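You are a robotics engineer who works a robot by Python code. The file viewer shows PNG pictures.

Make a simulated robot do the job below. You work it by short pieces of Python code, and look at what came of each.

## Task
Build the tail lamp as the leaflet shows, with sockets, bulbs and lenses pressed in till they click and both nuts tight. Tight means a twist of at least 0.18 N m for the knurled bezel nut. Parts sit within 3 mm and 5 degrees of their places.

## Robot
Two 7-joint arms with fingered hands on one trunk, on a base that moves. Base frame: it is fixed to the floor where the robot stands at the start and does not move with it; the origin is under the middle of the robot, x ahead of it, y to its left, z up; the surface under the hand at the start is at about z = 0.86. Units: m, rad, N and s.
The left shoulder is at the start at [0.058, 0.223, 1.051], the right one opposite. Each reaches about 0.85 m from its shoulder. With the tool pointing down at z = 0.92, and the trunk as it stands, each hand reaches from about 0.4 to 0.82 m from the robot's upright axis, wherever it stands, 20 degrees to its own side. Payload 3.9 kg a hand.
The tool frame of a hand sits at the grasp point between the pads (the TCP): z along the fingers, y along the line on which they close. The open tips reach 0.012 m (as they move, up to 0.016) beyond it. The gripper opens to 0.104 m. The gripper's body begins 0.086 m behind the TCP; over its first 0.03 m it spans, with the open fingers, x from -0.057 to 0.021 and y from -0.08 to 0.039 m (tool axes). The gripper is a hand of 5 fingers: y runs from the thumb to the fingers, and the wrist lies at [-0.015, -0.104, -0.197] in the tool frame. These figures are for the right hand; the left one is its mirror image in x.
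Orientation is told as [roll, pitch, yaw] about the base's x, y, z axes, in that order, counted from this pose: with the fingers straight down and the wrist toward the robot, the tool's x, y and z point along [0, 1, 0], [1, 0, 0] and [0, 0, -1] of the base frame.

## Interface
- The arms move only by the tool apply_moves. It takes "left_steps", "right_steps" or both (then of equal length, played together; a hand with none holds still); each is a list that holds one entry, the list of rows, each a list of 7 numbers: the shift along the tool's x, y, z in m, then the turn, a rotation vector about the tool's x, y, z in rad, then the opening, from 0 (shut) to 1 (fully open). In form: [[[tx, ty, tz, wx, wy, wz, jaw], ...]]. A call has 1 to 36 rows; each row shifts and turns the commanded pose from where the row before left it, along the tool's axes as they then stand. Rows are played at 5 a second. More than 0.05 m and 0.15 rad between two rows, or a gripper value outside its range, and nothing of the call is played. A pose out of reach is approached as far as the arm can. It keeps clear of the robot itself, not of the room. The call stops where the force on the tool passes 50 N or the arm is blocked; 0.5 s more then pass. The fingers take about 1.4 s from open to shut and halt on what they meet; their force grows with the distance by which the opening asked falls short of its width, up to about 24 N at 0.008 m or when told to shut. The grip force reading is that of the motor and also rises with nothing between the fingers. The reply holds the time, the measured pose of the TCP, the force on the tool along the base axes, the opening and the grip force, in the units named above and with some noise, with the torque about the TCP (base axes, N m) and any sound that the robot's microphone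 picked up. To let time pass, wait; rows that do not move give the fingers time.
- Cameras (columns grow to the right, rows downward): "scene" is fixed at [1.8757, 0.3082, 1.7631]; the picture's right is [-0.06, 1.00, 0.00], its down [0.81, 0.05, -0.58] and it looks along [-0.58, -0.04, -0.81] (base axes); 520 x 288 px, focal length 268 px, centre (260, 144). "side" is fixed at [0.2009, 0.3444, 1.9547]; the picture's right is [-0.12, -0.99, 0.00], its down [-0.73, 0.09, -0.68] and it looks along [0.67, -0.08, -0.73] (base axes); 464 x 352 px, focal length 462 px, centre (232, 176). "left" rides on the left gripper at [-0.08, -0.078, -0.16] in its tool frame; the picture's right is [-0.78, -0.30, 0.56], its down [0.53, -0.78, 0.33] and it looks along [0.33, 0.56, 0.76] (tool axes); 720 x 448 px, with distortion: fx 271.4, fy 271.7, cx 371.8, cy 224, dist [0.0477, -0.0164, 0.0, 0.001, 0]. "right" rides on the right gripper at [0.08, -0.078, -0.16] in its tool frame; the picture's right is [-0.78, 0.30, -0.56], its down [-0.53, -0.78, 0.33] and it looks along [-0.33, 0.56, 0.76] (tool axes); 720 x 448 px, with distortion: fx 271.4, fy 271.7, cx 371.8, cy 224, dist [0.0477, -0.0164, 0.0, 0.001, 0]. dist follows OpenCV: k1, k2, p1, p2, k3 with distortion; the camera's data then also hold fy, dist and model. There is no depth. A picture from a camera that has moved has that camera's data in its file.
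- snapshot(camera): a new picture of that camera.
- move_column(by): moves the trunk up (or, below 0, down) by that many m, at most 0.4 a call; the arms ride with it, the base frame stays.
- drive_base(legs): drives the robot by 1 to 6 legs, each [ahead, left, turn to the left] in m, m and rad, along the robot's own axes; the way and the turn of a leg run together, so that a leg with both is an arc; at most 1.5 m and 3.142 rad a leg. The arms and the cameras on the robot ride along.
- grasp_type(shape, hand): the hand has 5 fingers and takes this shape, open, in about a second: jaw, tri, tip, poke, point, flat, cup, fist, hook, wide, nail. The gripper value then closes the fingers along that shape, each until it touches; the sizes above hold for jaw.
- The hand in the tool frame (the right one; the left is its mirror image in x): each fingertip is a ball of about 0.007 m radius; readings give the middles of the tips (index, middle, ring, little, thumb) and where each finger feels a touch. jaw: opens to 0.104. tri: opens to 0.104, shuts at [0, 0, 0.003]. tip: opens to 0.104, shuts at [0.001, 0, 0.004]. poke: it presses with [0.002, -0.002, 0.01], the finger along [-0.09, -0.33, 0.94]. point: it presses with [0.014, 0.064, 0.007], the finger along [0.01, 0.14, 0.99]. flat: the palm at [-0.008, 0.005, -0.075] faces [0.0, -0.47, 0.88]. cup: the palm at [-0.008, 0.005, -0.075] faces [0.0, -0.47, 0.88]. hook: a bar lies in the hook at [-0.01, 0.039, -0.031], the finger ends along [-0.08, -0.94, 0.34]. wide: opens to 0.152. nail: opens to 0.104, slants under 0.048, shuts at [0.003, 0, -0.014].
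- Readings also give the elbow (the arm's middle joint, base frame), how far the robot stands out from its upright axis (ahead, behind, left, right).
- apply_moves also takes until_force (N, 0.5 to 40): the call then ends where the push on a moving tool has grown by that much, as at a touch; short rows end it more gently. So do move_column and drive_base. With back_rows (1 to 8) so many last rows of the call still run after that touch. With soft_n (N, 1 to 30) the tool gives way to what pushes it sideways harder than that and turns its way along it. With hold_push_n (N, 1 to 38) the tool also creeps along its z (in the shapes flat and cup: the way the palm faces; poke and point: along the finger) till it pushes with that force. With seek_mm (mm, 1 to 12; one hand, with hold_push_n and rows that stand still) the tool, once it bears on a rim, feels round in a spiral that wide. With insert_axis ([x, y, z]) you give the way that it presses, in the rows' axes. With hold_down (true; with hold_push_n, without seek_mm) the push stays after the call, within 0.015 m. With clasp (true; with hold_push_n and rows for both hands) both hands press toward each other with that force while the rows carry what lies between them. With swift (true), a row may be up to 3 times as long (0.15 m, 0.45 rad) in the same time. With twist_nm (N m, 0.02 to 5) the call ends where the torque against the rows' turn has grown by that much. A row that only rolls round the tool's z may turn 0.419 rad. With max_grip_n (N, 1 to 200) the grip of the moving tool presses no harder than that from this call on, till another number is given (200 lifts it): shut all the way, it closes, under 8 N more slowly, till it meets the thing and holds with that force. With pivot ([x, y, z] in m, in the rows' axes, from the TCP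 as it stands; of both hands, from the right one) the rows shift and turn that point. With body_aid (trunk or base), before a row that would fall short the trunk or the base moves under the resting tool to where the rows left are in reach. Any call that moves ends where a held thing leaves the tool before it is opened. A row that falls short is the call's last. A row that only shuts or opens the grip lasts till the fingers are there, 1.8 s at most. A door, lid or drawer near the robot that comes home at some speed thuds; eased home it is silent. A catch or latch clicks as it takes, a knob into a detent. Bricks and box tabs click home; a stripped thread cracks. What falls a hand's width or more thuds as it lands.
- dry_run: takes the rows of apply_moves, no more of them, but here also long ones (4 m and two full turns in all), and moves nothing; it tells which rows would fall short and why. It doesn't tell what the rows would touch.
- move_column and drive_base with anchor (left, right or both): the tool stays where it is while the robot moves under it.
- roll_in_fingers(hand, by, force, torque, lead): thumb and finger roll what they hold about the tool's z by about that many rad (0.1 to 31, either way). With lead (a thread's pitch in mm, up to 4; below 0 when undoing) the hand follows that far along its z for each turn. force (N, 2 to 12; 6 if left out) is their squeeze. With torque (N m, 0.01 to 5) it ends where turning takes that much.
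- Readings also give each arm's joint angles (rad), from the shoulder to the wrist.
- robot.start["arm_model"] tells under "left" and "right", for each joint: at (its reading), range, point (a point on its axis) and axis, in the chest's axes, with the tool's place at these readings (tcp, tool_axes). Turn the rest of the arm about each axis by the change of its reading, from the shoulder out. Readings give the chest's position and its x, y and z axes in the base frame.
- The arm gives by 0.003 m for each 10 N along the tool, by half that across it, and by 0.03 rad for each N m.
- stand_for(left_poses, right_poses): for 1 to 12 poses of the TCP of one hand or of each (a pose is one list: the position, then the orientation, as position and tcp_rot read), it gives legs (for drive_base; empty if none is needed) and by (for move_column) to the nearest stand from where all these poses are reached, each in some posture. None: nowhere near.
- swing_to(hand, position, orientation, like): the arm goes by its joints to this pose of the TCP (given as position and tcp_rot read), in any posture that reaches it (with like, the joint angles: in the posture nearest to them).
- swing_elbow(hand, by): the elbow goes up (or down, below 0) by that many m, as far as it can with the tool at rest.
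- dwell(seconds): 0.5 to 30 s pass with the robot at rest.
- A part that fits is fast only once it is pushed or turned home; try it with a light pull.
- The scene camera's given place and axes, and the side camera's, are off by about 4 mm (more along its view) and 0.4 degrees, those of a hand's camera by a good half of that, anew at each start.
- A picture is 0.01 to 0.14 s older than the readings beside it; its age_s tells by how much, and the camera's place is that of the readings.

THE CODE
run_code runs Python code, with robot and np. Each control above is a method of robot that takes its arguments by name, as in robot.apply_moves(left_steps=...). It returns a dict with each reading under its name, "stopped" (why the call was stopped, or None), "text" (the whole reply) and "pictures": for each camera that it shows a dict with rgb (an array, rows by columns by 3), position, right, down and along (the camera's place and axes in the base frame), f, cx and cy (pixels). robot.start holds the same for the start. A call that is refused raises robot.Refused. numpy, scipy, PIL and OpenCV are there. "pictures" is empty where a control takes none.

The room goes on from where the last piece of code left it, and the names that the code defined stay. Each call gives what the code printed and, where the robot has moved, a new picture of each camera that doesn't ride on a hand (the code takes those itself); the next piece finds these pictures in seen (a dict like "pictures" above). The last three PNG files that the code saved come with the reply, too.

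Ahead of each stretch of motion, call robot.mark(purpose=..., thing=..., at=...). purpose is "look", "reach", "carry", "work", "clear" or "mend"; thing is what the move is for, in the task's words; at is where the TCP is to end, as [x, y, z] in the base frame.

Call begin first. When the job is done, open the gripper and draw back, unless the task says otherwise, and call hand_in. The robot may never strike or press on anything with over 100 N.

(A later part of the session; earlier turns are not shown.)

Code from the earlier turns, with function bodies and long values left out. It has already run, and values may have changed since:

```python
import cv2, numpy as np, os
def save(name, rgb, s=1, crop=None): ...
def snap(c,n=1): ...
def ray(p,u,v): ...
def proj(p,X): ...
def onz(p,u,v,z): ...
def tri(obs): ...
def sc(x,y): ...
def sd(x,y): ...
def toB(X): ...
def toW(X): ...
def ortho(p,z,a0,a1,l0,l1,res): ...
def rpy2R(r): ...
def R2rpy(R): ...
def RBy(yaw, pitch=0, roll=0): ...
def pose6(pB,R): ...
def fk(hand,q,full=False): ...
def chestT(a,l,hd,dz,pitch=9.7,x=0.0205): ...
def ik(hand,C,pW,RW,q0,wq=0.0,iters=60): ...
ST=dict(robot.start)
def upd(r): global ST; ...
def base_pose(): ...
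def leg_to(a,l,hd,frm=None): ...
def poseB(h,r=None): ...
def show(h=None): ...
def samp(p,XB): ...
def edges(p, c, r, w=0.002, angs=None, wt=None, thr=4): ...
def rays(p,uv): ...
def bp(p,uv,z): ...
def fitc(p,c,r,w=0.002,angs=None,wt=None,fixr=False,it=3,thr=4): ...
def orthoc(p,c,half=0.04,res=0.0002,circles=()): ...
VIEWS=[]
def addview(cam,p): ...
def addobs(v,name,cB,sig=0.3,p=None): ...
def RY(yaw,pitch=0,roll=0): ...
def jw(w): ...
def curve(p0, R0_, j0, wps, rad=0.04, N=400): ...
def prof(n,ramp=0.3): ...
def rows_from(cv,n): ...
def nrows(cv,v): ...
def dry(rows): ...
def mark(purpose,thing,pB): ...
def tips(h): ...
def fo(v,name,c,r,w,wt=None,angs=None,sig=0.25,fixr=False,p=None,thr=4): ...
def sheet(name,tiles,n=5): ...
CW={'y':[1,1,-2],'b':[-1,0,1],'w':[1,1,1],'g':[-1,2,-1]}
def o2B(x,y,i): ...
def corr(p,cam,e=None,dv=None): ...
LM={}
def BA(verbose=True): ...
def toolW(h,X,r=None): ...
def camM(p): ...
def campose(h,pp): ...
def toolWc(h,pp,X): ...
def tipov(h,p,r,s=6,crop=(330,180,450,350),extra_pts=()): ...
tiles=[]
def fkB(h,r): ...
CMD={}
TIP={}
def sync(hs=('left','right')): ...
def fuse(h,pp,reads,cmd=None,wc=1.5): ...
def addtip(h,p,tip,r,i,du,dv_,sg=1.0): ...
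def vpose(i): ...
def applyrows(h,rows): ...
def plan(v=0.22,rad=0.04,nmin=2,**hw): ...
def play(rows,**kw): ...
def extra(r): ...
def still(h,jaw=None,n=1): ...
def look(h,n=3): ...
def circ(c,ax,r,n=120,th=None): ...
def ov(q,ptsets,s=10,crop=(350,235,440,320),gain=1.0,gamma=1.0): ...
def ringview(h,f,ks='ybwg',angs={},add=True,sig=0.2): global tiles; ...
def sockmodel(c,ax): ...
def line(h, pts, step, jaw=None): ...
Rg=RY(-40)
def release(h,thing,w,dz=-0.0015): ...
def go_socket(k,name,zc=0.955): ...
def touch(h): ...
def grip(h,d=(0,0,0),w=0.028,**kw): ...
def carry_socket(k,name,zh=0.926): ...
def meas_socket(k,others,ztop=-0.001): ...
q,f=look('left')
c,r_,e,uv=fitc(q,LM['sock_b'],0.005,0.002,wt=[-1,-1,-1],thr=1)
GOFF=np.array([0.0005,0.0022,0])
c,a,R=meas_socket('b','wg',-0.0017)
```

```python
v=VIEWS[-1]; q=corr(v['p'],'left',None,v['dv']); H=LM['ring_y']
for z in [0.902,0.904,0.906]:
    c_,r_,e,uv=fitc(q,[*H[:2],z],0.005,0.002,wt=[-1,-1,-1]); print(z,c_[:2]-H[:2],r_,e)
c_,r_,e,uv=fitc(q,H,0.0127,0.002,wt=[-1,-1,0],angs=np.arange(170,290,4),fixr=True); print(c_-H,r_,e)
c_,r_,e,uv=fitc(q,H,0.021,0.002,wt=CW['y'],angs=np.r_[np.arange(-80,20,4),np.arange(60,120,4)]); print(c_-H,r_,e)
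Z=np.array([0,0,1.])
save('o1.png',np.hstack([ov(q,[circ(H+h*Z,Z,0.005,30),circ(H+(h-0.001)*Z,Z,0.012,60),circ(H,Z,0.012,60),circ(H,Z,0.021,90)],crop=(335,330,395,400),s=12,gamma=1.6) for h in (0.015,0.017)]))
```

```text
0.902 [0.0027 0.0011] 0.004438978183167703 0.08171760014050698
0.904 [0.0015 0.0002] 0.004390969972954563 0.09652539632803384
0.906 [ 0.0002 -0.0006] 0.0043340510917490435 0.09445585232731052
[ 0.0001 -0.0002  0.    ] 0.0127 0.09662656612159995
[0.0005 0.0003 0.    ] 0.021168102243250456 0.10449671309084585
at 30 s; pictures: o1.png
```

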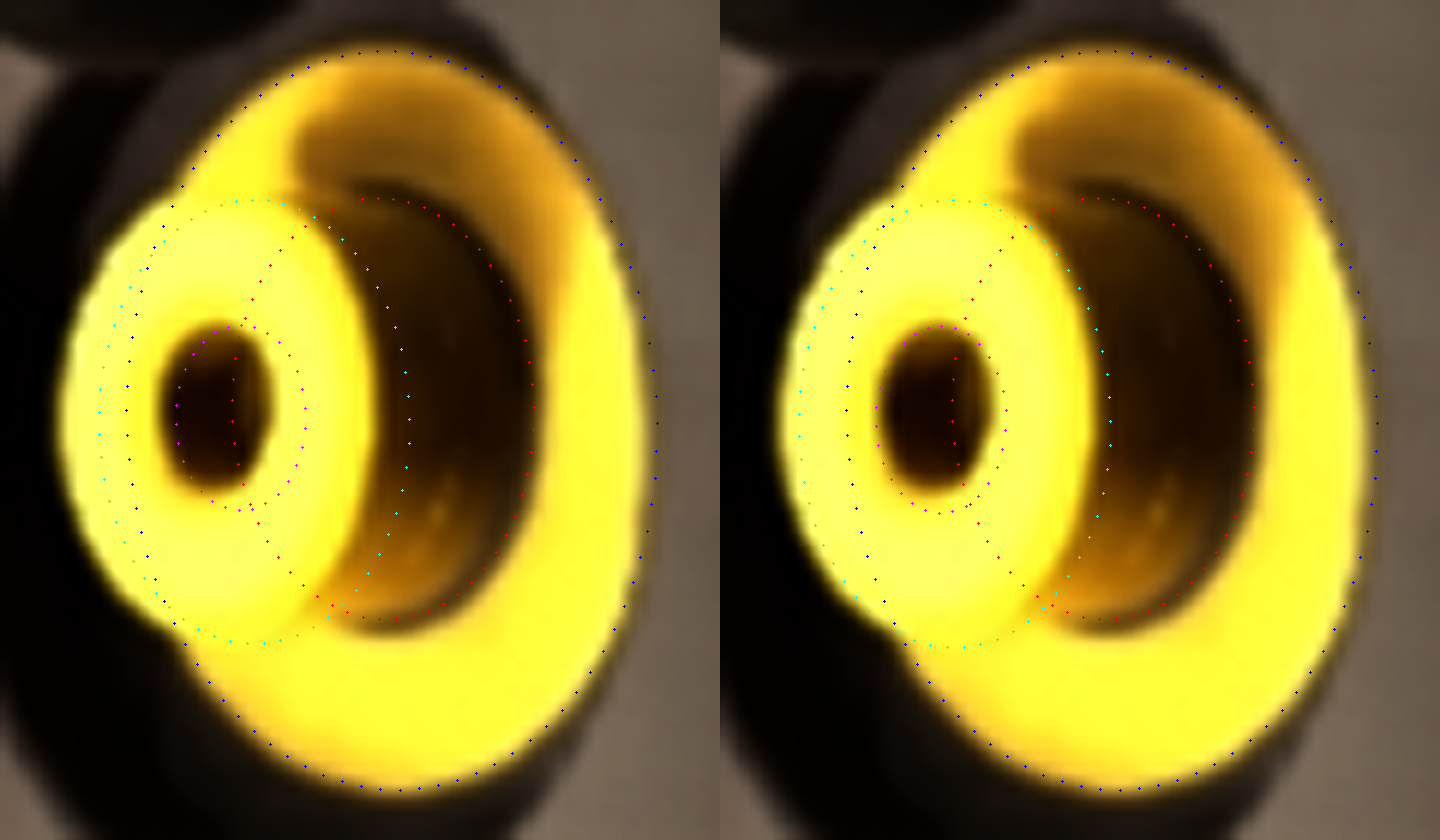

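```python
def heard(r): return [ln for ln in r['text'].split('\n') if ln.startswith('heard')]
def seat(h,name,d,zin,zseat,push=18,n=7,pull=0.0022,guard=10,step=0.005):
    p0,Rr=CMD[h]; xy=p0[:2]+np.array(d[:2])
    r=play({h:line(h,[np.r_[xy,p0[2]-0.004],np.r_[xy,zin]],[0.005,step])},until_force=guard); show(h)
    if r['stopped'] and CMD[h][0][2]>zin+0.003: print('EARLY STOP'); return False
    mark('work',name,[*xy,zseat])
    r=play({h:still(h,None,n)},hold_push_n=push); show(h)
    ok=bool(heard(r))
    if not ok: print('NO CLICK'); return False
    return pulltest(h,pull)
def pulltest(h,pull=0.0022):
    z=poseB(h)[0][2]; p0,Rr=CMD[h]
    r=play({h:line(h,[[*p0[:2],z-0.001],[*p0[:2],z+pull+0.0005]],[0.006,0.002])+still(h,None,2)}); show(h)
    F=np.array(r[h+'_mean force']); print('pull',F[2]); return F[2]<-1.5
ok=seat('left','blue socket',[-0.0011,0.0006],0.9095,0.9035); print(ok)
q,f=look('left'); save('left.png',tipov('left',f,ST,8,(320,190,470,350)))
```

```text
> left_touch: [[-0.0072, 0.0122, 0.0042], [0.0075, 0.0123, 0.0063], -, -, [-0.0005, -0.0097, 0.0021]]
cmd left [-0.0063  0.0357  0.9096] [ -0.01  -0.12 -40.13] cmd-read mm [-1.1  1.3 -1. ] n 10 rms 0.88
left p [-0.0052  0.0344  0.9106] rpy [ -0.1  -0.3 -40. ] F [2.1 0.3 1.7] M [-0.   -0.04  0.  ] w 0.0156 gf 24.2 q [1.555, 0.29, -1.154, 1.689, 1.063, -1.4, 0.578] elb [-0.169  0.384  1.   ]
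t 30.9 base [-0.534   0.0785] 1.05 chest z 1.0558 stopped None
   > left_mean force: [1.73, -1.62, 11.44]
   > left_touch: [[-0.0064, 0.0115, 0.004], [0.0083, 0.0152, 0.0062], -, -, [0.0013, -0.0087, 0.0034]]
   > right_mean force: [0.04, -0.22, -0.02]
cmd left [-0.0062  0.036   0.894 ] [  0.2    0.16 -39.89] cmd-read mm [-1.7  1.3 -8.3] n 10 rms 0.84
left p [-0.0045  0.0347  0.9023] rpy [  0.1  -0.9 -40. ] F [ 1.8  0.2 15.2] M [-0.05 -0.17  0.04] w 0.0158 gf 24.5 q [1.536, 0.293, -1.161, 1.695, 1.042, -1.382, 0.578] elb [-0.172  0.387  0.995]
t 32.5 base [-0.534   0.0785] 1.05 chest z 1.0582 stopped None
NO CLICK
False
at 33 s; pictures: scene, side, left.png
```

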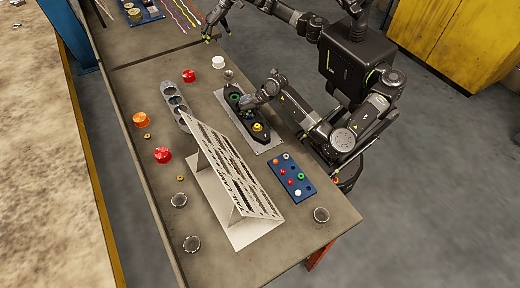

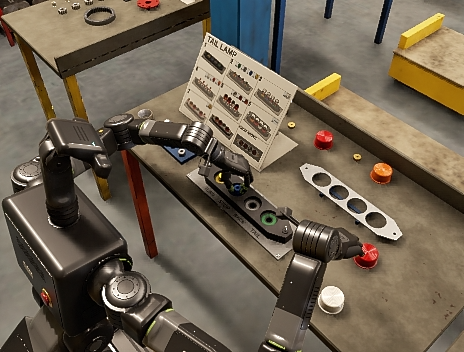

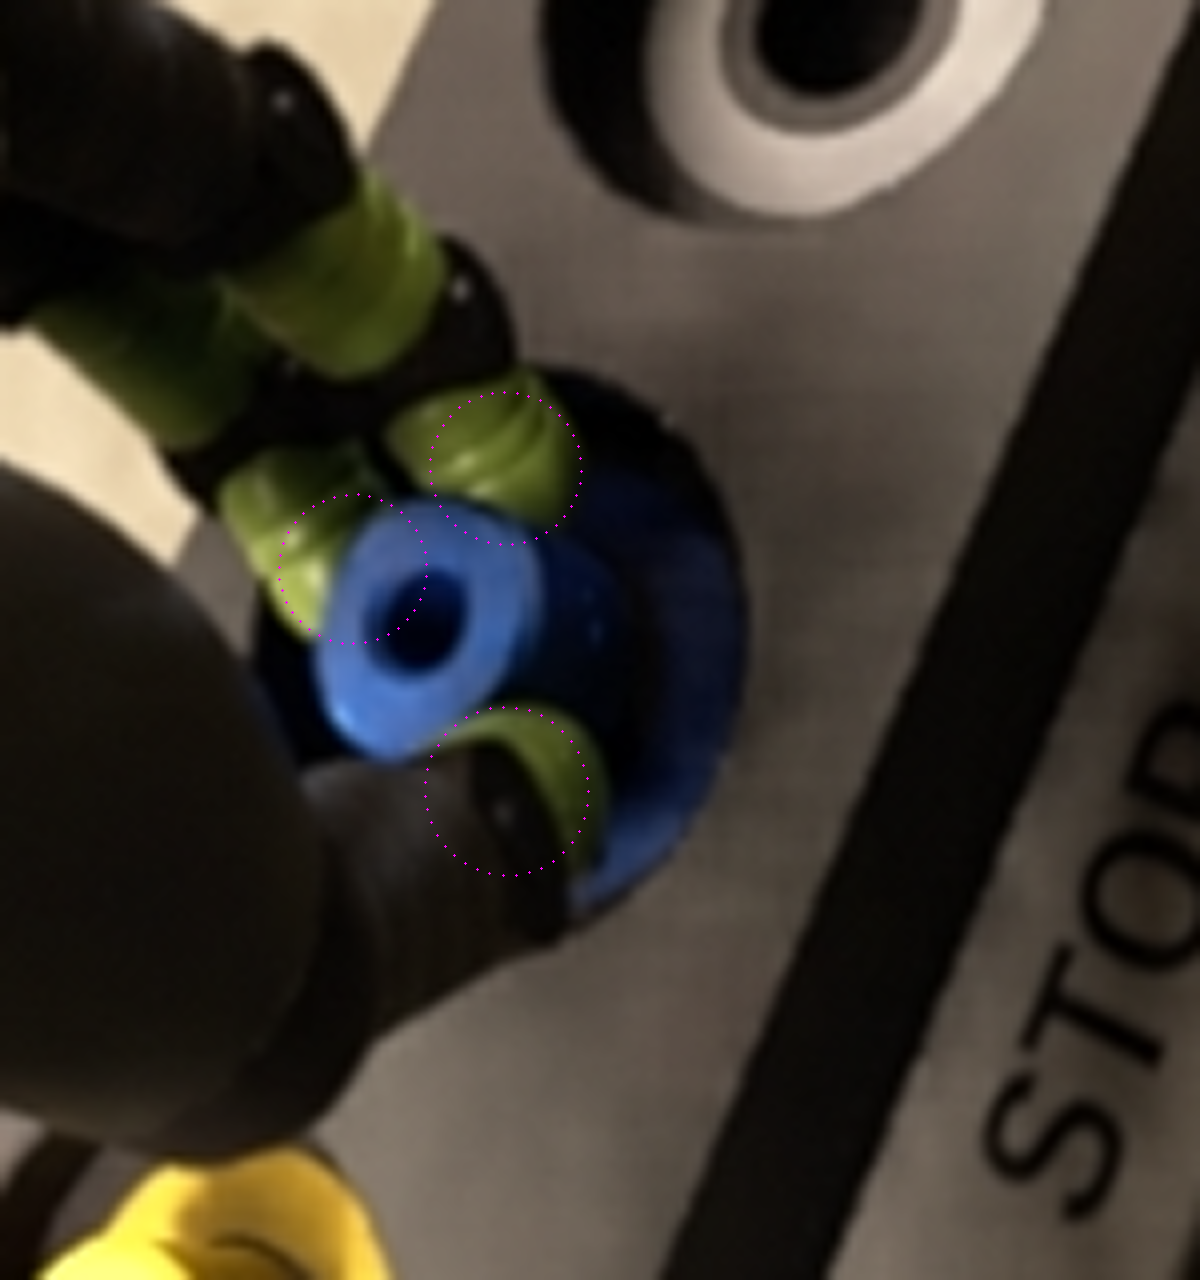

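```python
r=play({'left':still('left',None,6)},hold_push_n=24); show('left'); tips('left')
q,f=look('left'); save('left.png',tipov('left',f,ST,8,(320,190,470,350)))
```

```text
> left_mean force: [1.72, 1.11, 20.76]
   > left_touch: [[-0.0073, 0.0104, 0.0043], [0.0076, 0.0184, 0.0056], -, -, [0.0012, -0.0083, 0.0026]]
   > right_mean force: [0.04, -0.24, -0.27]
   > heard: snap
cmd left [-0.0061  0.036   0.8872] [  0.21   0.07 -39.95] cmd-read mm [ -1.5   1.4 -15.4] n 10 rms 0.85
left p [-0.0046  0.0346  0.9026] rpy [  0.3  -1.8 -40.1] F [ 0.9  2.6 22.3] M [-0.08 -0.39  0.  ] w 0.0161 gf 23.8 q [1.527, 0.298, -1.162, 1.703, 1.025, -1.368, 0.581] elb [-0.173  0.386  0.989]
t 33.9 base [-0.534   0.0785] 1.05 chest z 1.0563 stopped None
left [[-0.0097, 0.0133, 0.0027], [0.0094, 0.0145, 0.0031], [0.025, -0.0042, -0.0657], [0.0367, -0.0047, -0.0708], [0.0006, -0.0136, 0.002]]
at 34 s; pictures: scene, side, left.png
```

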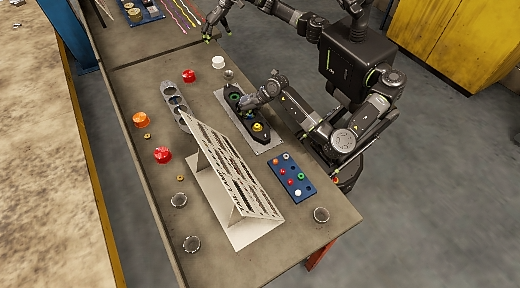

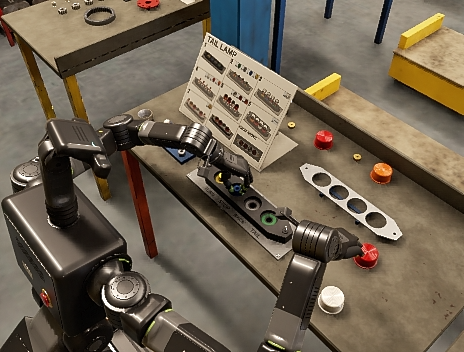

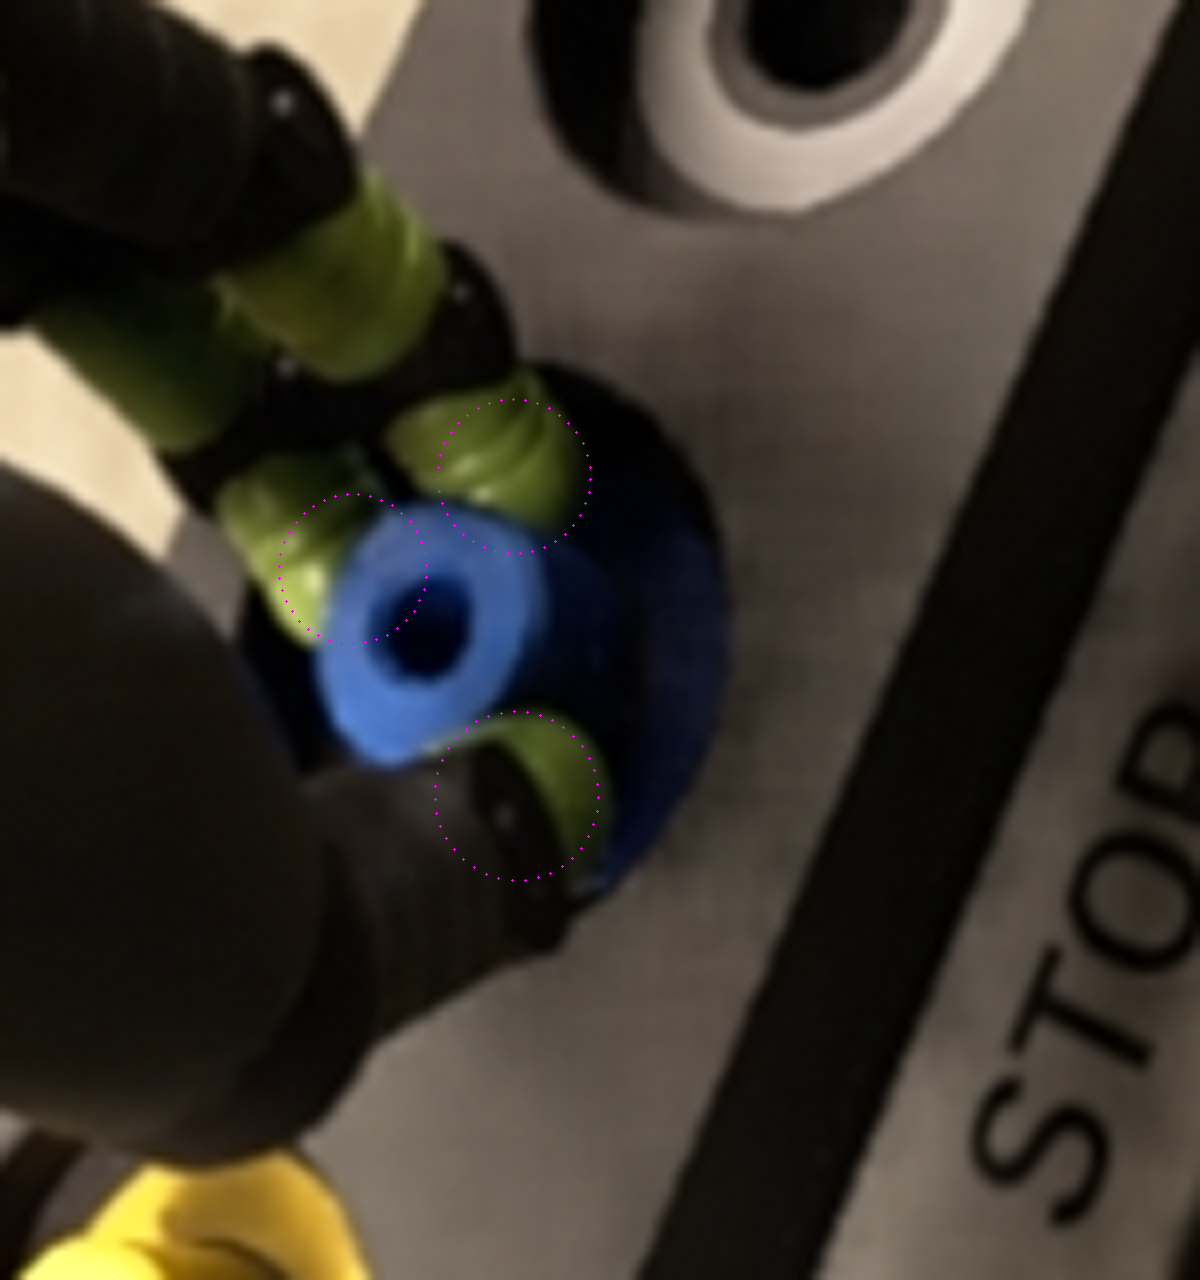

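```python
def go_socket(k,name,zc=0.955,zg=0.8925):
    p0,Rr=CMD['left']; t=LM['sock_'+k]-Rg@GOFF; t[2]=zg
    mark('reach',name,t)
    r=play(plan(left=[(p0+[0,0,zc-p0[2]],None,jw(0.031)),(np.r_[t[:2],zc],Rg,jw(0.034)),(t,None,None)],rad=0.035)); show('left')
    q,f=look('left'); c,r_,e,uv=fitc(q,LM['sock_'+k]+[0,0,0.001],0.005,0.002,wt=[-1,-1,-1],thr=1); a,R=campose('left',f); o=(c-a)@R; print(c,r_,e,'in tool',o)
    return o
ok=pulltest('left',0.0015); print(ok)
assert ok
r=play({'left':release('left','blue socket',0.025)}); show('left')
o=go_socket('w','grey socket')
q,f=look('left'); save('o1.png',f['rgb'],2)
```

```text
> left_mean force: [-0.45, -2.09, -3.88]
   > left_touch: [[-0.007, 0.0115, 0.0037], [0.0074, 0.0139, 0.0074], -, -, [0.0013, -0.0096, 0.0016]]
   > right_mean force: [0.27, 0.28, -0.29]
cmd left [-0.0062  0.036   0.9046] [  0.23   0.15 -39.97] cmd-read mm [-0.2  0.5  0.7] n 10 rms 0.87
left p [-0.006   0.0356  0.9039] rpy [  0.1  -0.1 -40. ] F [ 2.4 -1.8 -4.8] M [-0.05 -0.1   0.  ] w 0.0149 gf 24.2 q [1.539, 0.291, -1.157, 1.696, 1.049, -1.396, 0.579] elb [-0.17   0.384  0.994]
t 35.4 base [-0.5339  0.0784] 1.05 chest z 1.0561 stopped None
pull -3.88
True
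   > left_touch: [[-0.0142, 0.0251, 0.006], [0.0107, 0.0269, 0.0035], -, -, [-0.0026, -0.0239, 0.0053]]
cmd left [-0.006   0.0358  0.9031] [  0.16   0.05 -40.1 ] cmd-read mm [ 1.1  0.  -1.2] n 10 rms 0.84
left p [-0.0071  0.0358  0.9043] rpy [  0.   -0.1 -40. ] F [-0.2 -0.2  2. ] M [-0.04  0.    0.02] w 0.0257 gf 0.1 q [1.539, 0.291, -1.155, 1.693, 1.052, -1.398, 0.578] elb [-0.171  0.383  0.997]
t 36.5 base [-0.534   0.0785] 1.05 chest z 1.0579 stopped None
cmd left [-0.0291  0.2853  0.892 ] [ -0.19   0.02 -39.91] cmd-read mm [-0.3  0.2 -1.6] n 10 rms 0.88
left p [-0.0287  0.2851  0.8936] rpy [ -0.   -0.1 -40. ] F [ 0.1 -0.3  0.1] M [-0.   -0.02  0.01] w 0.0341 gf 0.1 q [1.332, 0.967, -0.92, 1.939, 1.363, -1.297, 0.155] elb [-0.3    0.569  0.982]
t 39.2 base [-0.534   0.0785] 1.05 chest z 1.0571 stopped None
[-0.0273  0.2845  0.8937] 0.004969920487038753 0.21763453423419937 in tool [ 0.0004  0.0018 -0.0007]
at 39 s; pictures: scene, side, o1.png
```

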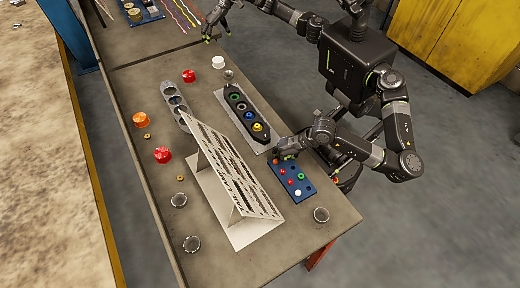

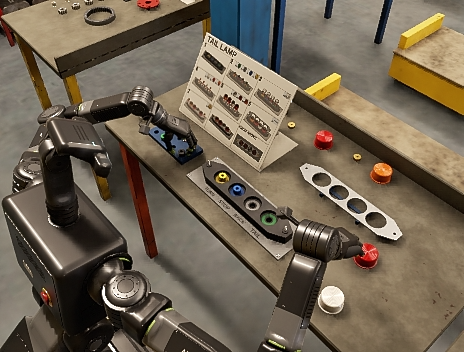

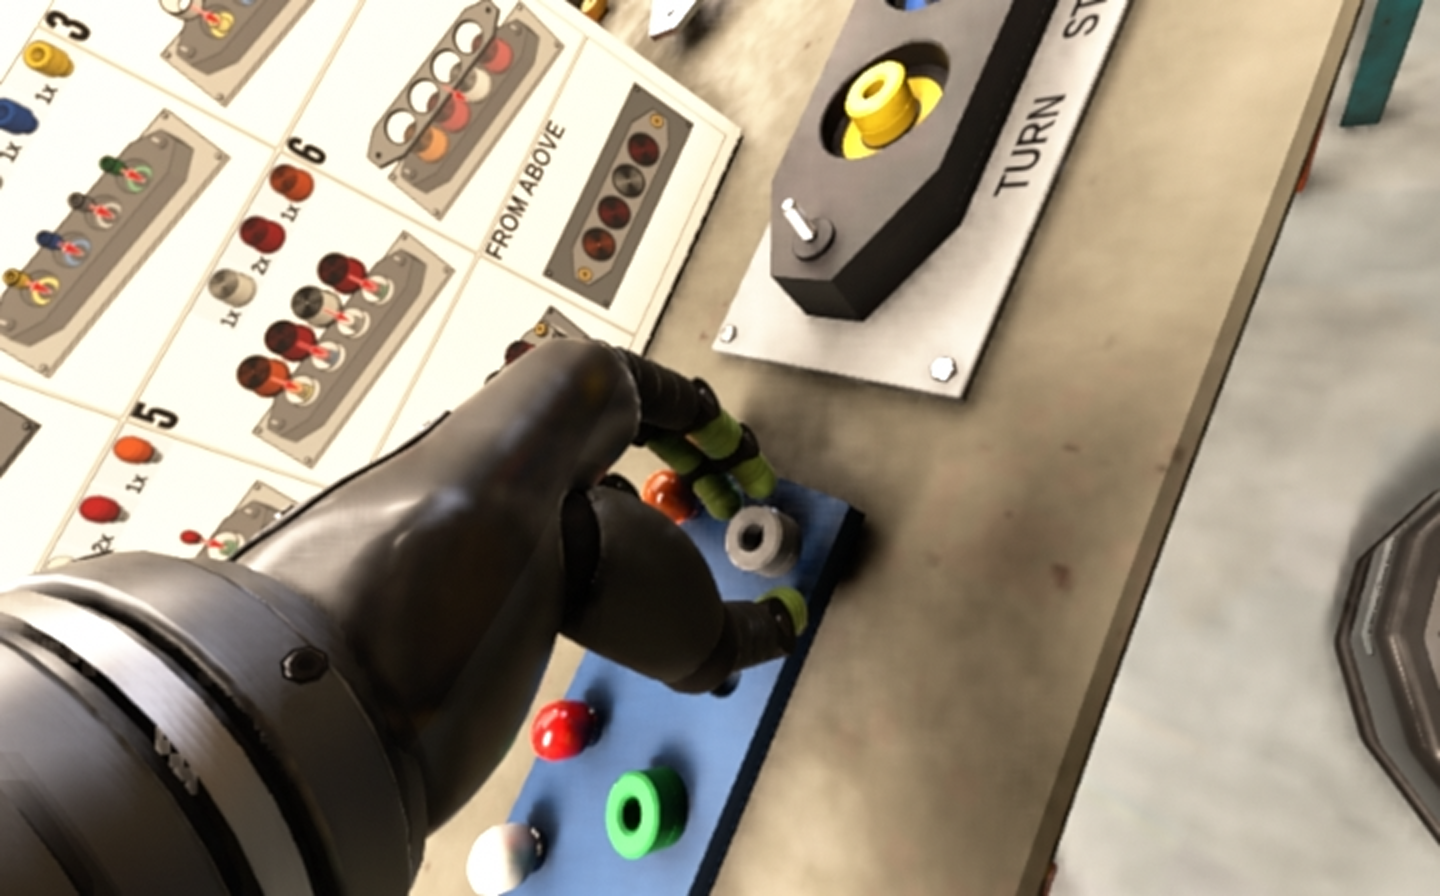

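```python
def ntouch(h): return touch(h).count('[')-1
grip('left'); assert ntouch('left')==3 and 0.013<ST['left_grip_width']<0.025
carry_socket('w','grey socket')
c,a,R=meas_socket('w','g',-0.0012)
```

```text
> left_mean force: [-0.15, -0.35, 0.14]
   > left_touch: [[-0.0083, 0.0098, 0.0041], [0.0057, 0.0126, 0.0028], -, -, [0.0001, -0.0088, 0.0011]]
   > right_mean force: [0.15, -0.03, -0.11]
cmd left [-0.0288  0.2854  0.892 ] [ -0.04  -0.06 -39.88] cmd-read mm [-0.3  0.7 -1.4] n 10 rms 0.93
left p [-0.0286  0.2847  0.8934] rpy [ -0.   -0.1 -40. ] F [ 1.1 -0.5  0.2] M [-0.03 -0.01 -0.03] w 0.0172 gf 16.7 q [1.332, 0.967, -0.92, 1.939, 1.363, -1.297, 0.155] elb [-0.3    0.569  0.982]
t 41.0 base [-0.534   0.0785] 1.05 chest z 1.0571 stopped None
   > left_touch: [[-0.0061, 0.0094, 0.0036], [0.0061, 0.0131, 0.0032], -, -, [0.0004, -0.0096, 0.0014]]
cmd left [-0.0063 -0.0352  0.9264] [ -0.1    0.07 -39.98] cmd-read mm [-0.2 -0.6 -0.1] n 10 rms 0.92
left p [-0.0062 -0.0346  0.9265] rpy [ -0.   -0.1 -40. ] F [ 0.5 -0.5 -0.1] M [-0.06 -0.01 -0.01] w 0.0162 gf 17.4 q [1.618, 0.091, -1.189, 1.52, 1.04, -1.403, 0.623] elb [-0.157  0.321  1.019]
t 44.2 base [-0.534   0.0785] 1.05 chest z 1.0586 stopped None
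left ring_g [-0.0041 -0.1057  0.8882] 0.0127 0.01 60
left ring_w [-0.0037 -0.0359  0.8882] 0.0127 0.0 34
tcp [-0.0062 -0.0355  0.9268] bore [-0.0042 -0.0353  0.928 ] 0.0054 0.19 in tool [ 0.0014  0.0014 -0.0012] to hole [ 0.0001 -0.0008 -0.0396]
at 44 s; pictures: scene, side, o1.png, o2.png, left.png
```

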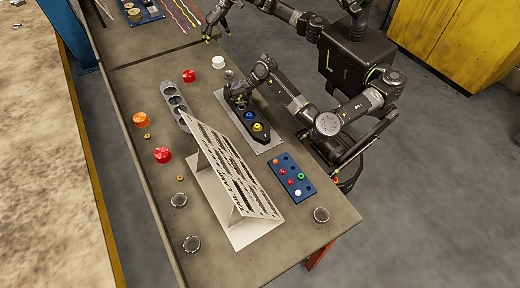

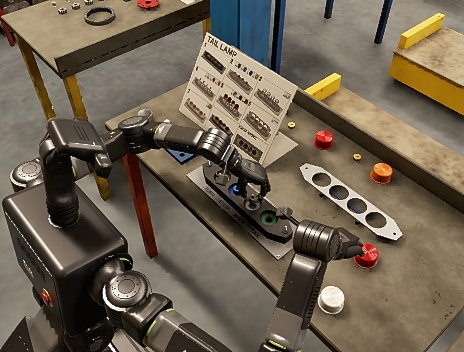

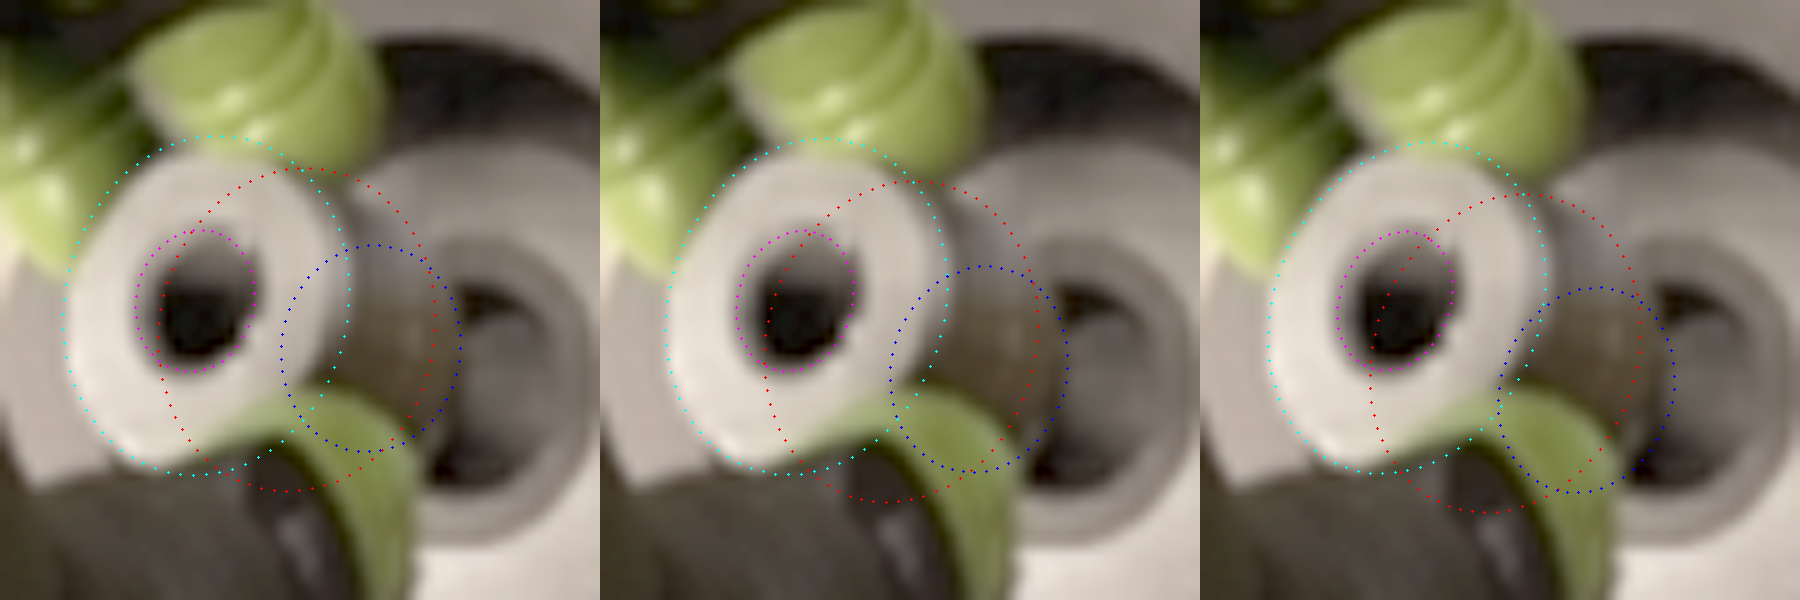

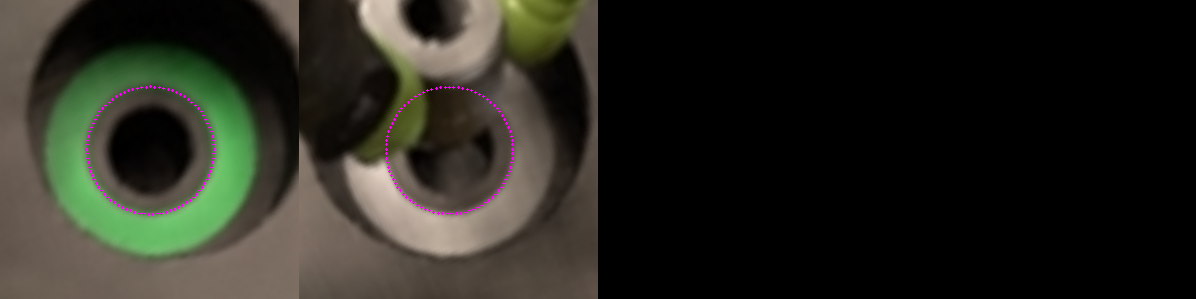

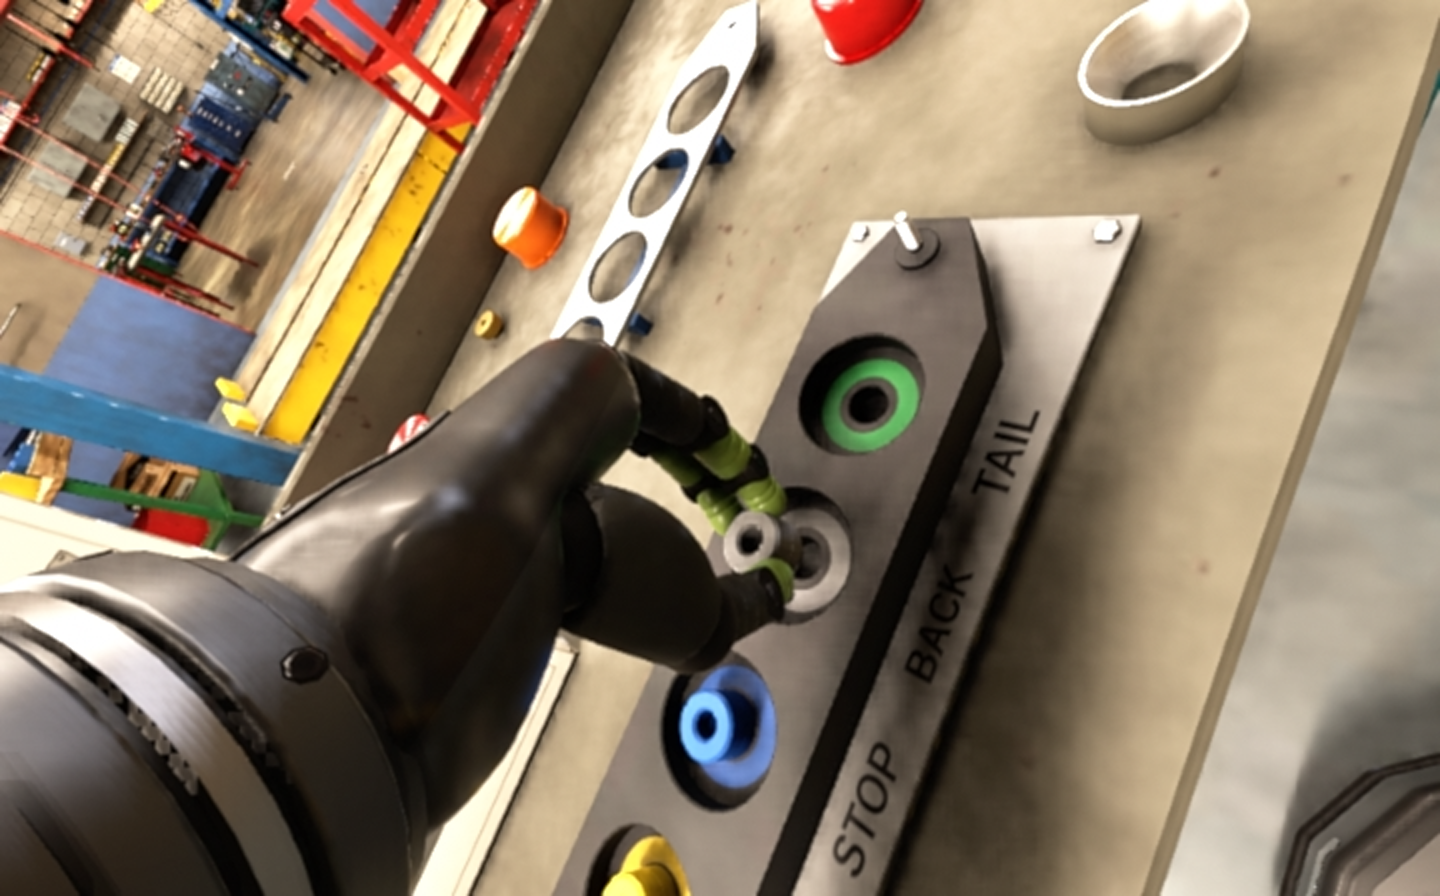

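```python
ok=seat('left','grey socket',[0.0005,-0.0008],0.9105,0.9045,push=22,n=7,pull=0.0015); print(ok)
q,f=look('left'); save('left.png',tipov('left',f,ST,8,(320,190,470,350)))
```

```text
> left_touch: [[-0.0074, 0.0097, 0.0046], [0.0063, 0.0127, 0.0029], -, -, [0.0003, -0.0107, 0.0015]]
cmd left [-0.0058 -0.036   0.9105] [ -0.03   0.05 -39.97] cmd-read mm [-0.7  1.6 -1.2] n 10 rms 0.9
left p [-0.0052 -0.0376  0.9117] rpy [  0.   -0.1 -40. ] F [-0.1 -0.4  2.5] M [-0.04  0.04 -0.01] w 0.0169 gf 24.3 q [1.59, 0.091, -1.204, 1.524, 1.014, -1.382, 0.627] elb [-0.156  0.32   1.008]
t 45.5 base [-0.534   0.0785] 1.05 chest z 1.0586 stopped None
   > left_mean force: [-0.95, 1.46, 13.22]
   > left_touch: [[-0.0062, 0.0099, 0.0031], [0.0079, 0.0179, 0.0039], -, -, [-0.0001, -0.01, 0.0017]]
   > right_mean force: [-0.17, 0.08, 0.06]
   > heard: snap
cmd left [-0.0055 -0.0359  0.8911] [ -0.14   0.02 -39.86] cmd-read mm [  0.5   1.5 -11. ] n 10 rms 0.9
left p [-0.006  -0.0374  0.9021] rpy [  0.1  -1.  -40.2] F [-2.7  0.5 19.8] M [-0.08 -0.24  0.02] w 0.0172 gf 23.6 q [1.567, 0.098, -1.215, 1.534, 0.986, -1.358, 0.63] elb [-0.157  0.321  1.003]
t 47.2 base [-0.534   0.0785] 1.05 chest z 1.0594 stopped None
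   > left_mean force: [-2.22, 1.5, 0.35]
   > left_touch: [[-0.0072, 0.0096, 0.003], [0.007, 0.0136, 0.0065], -, -, [0.0003, -0.0101, 0.0017]]
   > right_mean force: [-0.42, -0.35, -0.12]
cmd left [-0.0057 -0.0358  0.9042] [ -0.13   0.09 -39.87] cmd-read mm [-0.   1.4 -0.5] n 10 rms 0.86
left p [-0.0057 -0.0372  0.9047] rpy [ -0.2  -0.1 -40.1] F [-1.7 -1.5  0.5] M [-0.02 -0.03 -0.02] w 0.0167 gf 24.0 q [1.574, 0.091, -1.208, 1.524, 1.004, -1.377, 0.623] elb [-0.159  0.318  1.004]
t 48.5 base [-0.534   0.0785] 1.05 chest z 1.0571 stopped None
pull 0.35
False
at 49 s; pictures: scene, side, left.png
```

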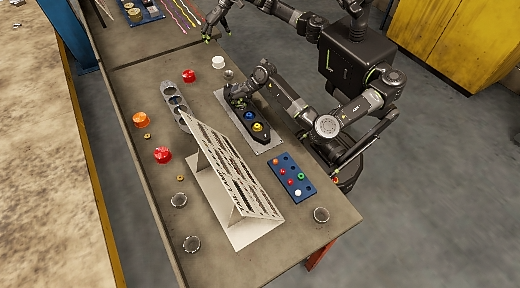

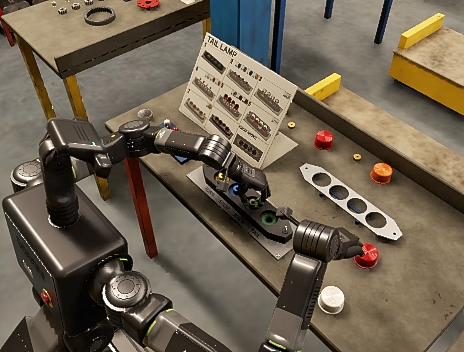

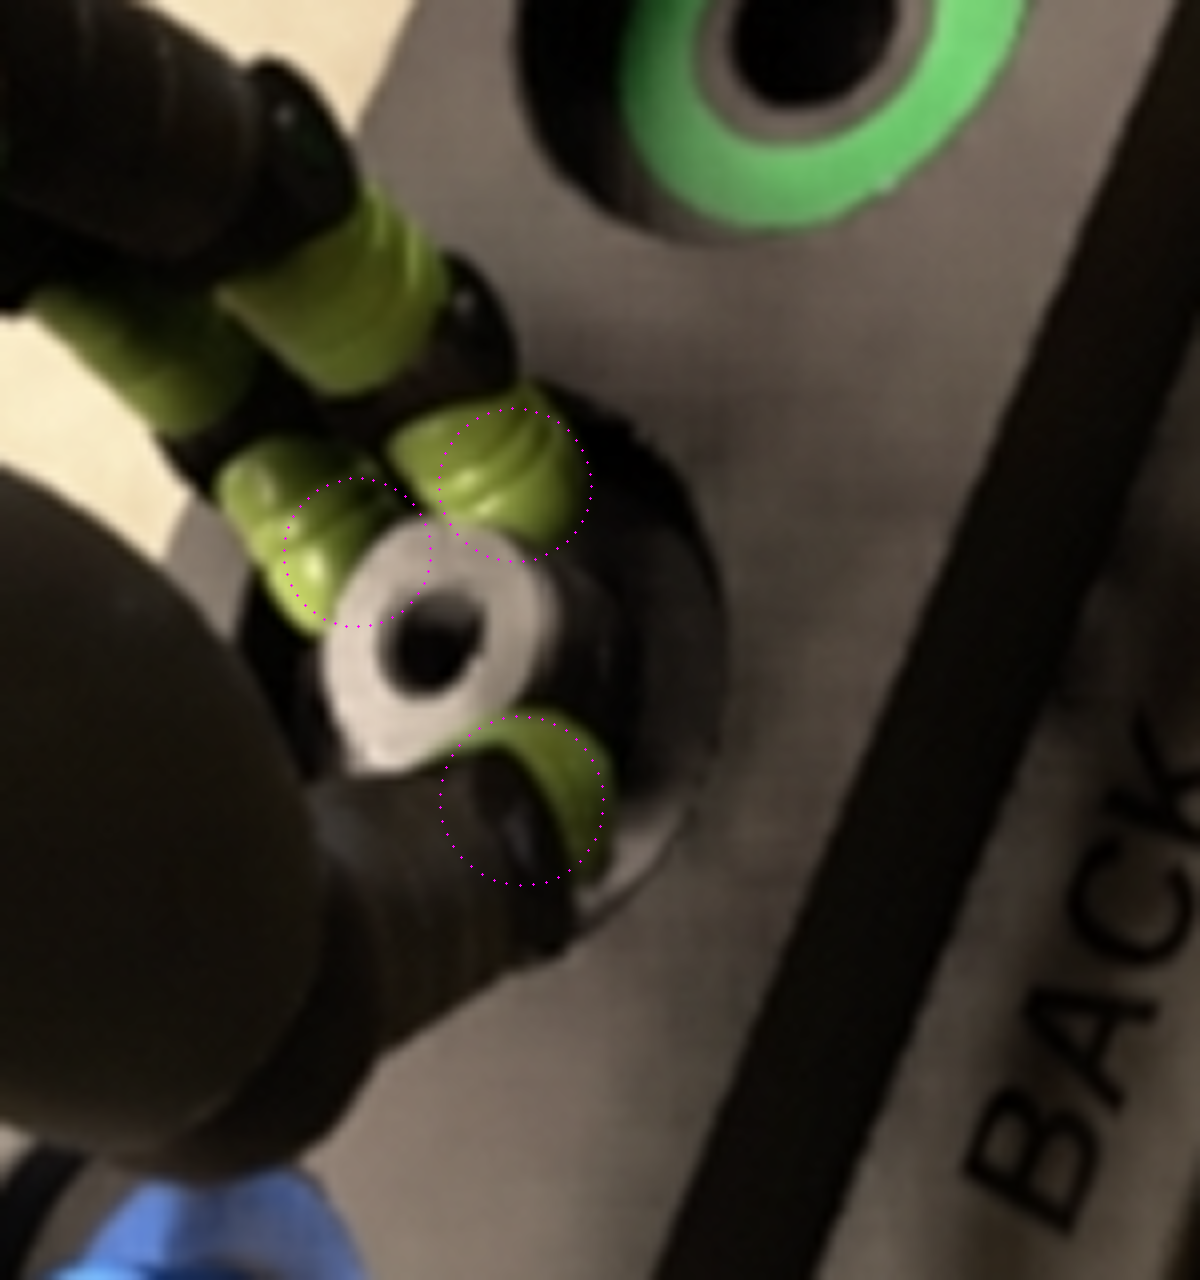

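```python
r=play({'left':[[0,0,-0.002,0,0,0,0]]+still('left',None,2)}); show('left')
assert r['left_mean force'][2]<-2
r=play({'left':release('left','grey socket',0.024,-0.0008)}); show('left')
o=go_socket('g','green socket')
assert abs(o[0])<0.0025 and 0<o[1]<0.0045
grip('left'); assert ntouch('left')==3 and 0.013<ST['left_grip_width']<0.025
carry_socket('g','green socket')
c,a,R=meas_socket('g','',-0.0012)
```

```text
> left_mean force: [-2.43, 0.42, -2.58]
   > left_touch: [[-0.0073, 0.0099, 0.0038], [0.0067, 0.0124, 0.0036], -, -, [-0.0001, -0.0094, 0.0027]]
   > right_mean force: [-0.41, -0.08, 0.4]
cmd left [-0.0058 -0.0358  0.9063] [ -0.14   0.1  -39.85] cmd-read mm [-0.2  0.7  1.2] n 10 rms 0.87
left p [-0.0056 -0.0365  0.9051] rpy [ -0.2   0.1 -40.1] F [-0.8 -2.2 -3.7] M [-0.02 -0.02 -0.02] w 0.0168 gf 23.6 q [1.576, 0.093, -1.204, 1.525, 1.007, -1.381, 0.623] elb [-0.159  0.319  1.008]
t 49.2 base [-0.534   0.0785] 1.05 chest z 1.0582 stopped None
   > left_touch: [-, [0.0112, 0.0273, 0.0061], -, -, -]
cmd left [-0.0057 -0.0359  0.9054] [ -0.11   0.1  -39.81] cmd-read mm [0.5 0.6 0.4] n 10 rms 0.9
left p [-0.0062 -0.0365  0.905 ] rpy [ -0.2   0.1 -40. ] F [-0.6  0.4  1.4] M [0.   0.02 0.  ] w 0.0255 gf 0.0 q [1.578, 0.091, -1.204, 1.522, 1.007, -1.381, 0.62] elb [-0.159  0.319  1.008]
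t 51.0 base [-0.534   0.0785] 1.05 chest z 1.0588 stopped None
cmd left [-0.0259  0.3857  0.8921] [  0.01  -0.04 -40.1 ] cmd-read mm [-0.4 -2.4  0. ] n 10 rms 0.85
left p [-0.0254  0.3881  0.8921] rpy [ -0.2   0.1 -40.1] F [-0.1 -0.8 -0.6] M [-0.02 -0.02 -0.01] w 0.0333 gf 0.0 q [1.237, 1.145, -0.81, 1.808, 1.541, -1.267, -0.155] elb [-0.353  0.598  0.993]
t 54.3 base [-0.534   0.0785] 1.05 chest z 1.0579 stopped None
[-0.0267  0.3853  0.8938] 0.005211669018591782 0.22006628664934585 in tool [-0.0015  0.0002 -0.0023]
   > left_mean force: [-0.01, -0.17, 0.07]
   > left_touch: [[-0.0069, 0.0119, 0.0042], [0.0061, 0.011, 0.0052], -, -, [0.0005, -0.0109, 0.0024]]
   > right_mean force: [-0.15, 0.24, 0.16]
cmd left [-0.026   0.3858  0.892 ] [  0.03   0.01 -40.22] cmd-read mm [-0.6 -2.4 -0.1] n 10 rms 0.79
left p [-0.0254  0.3882  0.8921] rpy [ -0.2   0.1 -40. ] F [-0.2 -1.2  0.2] M [-0.01  0.02  0.  ] w 0.0157 gf 19.1 q [1.237, 1.145, -0.81, 1.808, 1.541, -1.267, -0.155] elb [-0.353  0.598  0.993]
t 55.9 base [-0.534   0.0785] 1.05 chest z 1.0579 stopped None
   > left_touch: [[-0.0071, 0.0123, 0.0041], [0.0056, 0.0105, 0.0068], -, -, [-0.0001, -0.0098, 0.003]]
cmd left [-0.0065 -0.1048  0.9261] [  0.08   0.04 -39.99] cmd-read mm [ 0.2 -1.1 -0.4] n 10 rms 0.82
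left p [-0.0066 -0.1037  0.9265] rpy [  0.   -0.2 -40.1] F [ 0.6 -0.3  0.2] M [-0.02 -0.01  0.01] w 0.015 gf 24.1 q [1.801, -0.066, -1.421, 1.316, 1.187, -1.218, 0.71] elb [-0.156  0.267  1.078]
t 60.0 base [-0.534   0.0785] 1.05 chest z 1.0592 stopped None
left ring_g [-0.0045 -0.1061  0.8883] 0.0127 0.02 34
tcp [-0.0065 -0.1045  0.9264] bore [-0.0053 -0.1055  0.9276] 0.0053 0.2 in tool [ 0.0001  0.0016 -0.0012] to hole [ 0.0008 -0.0006 -0.0393]
at 60 s; pictures: scene, side, o1.png, o2.png, left.png
```

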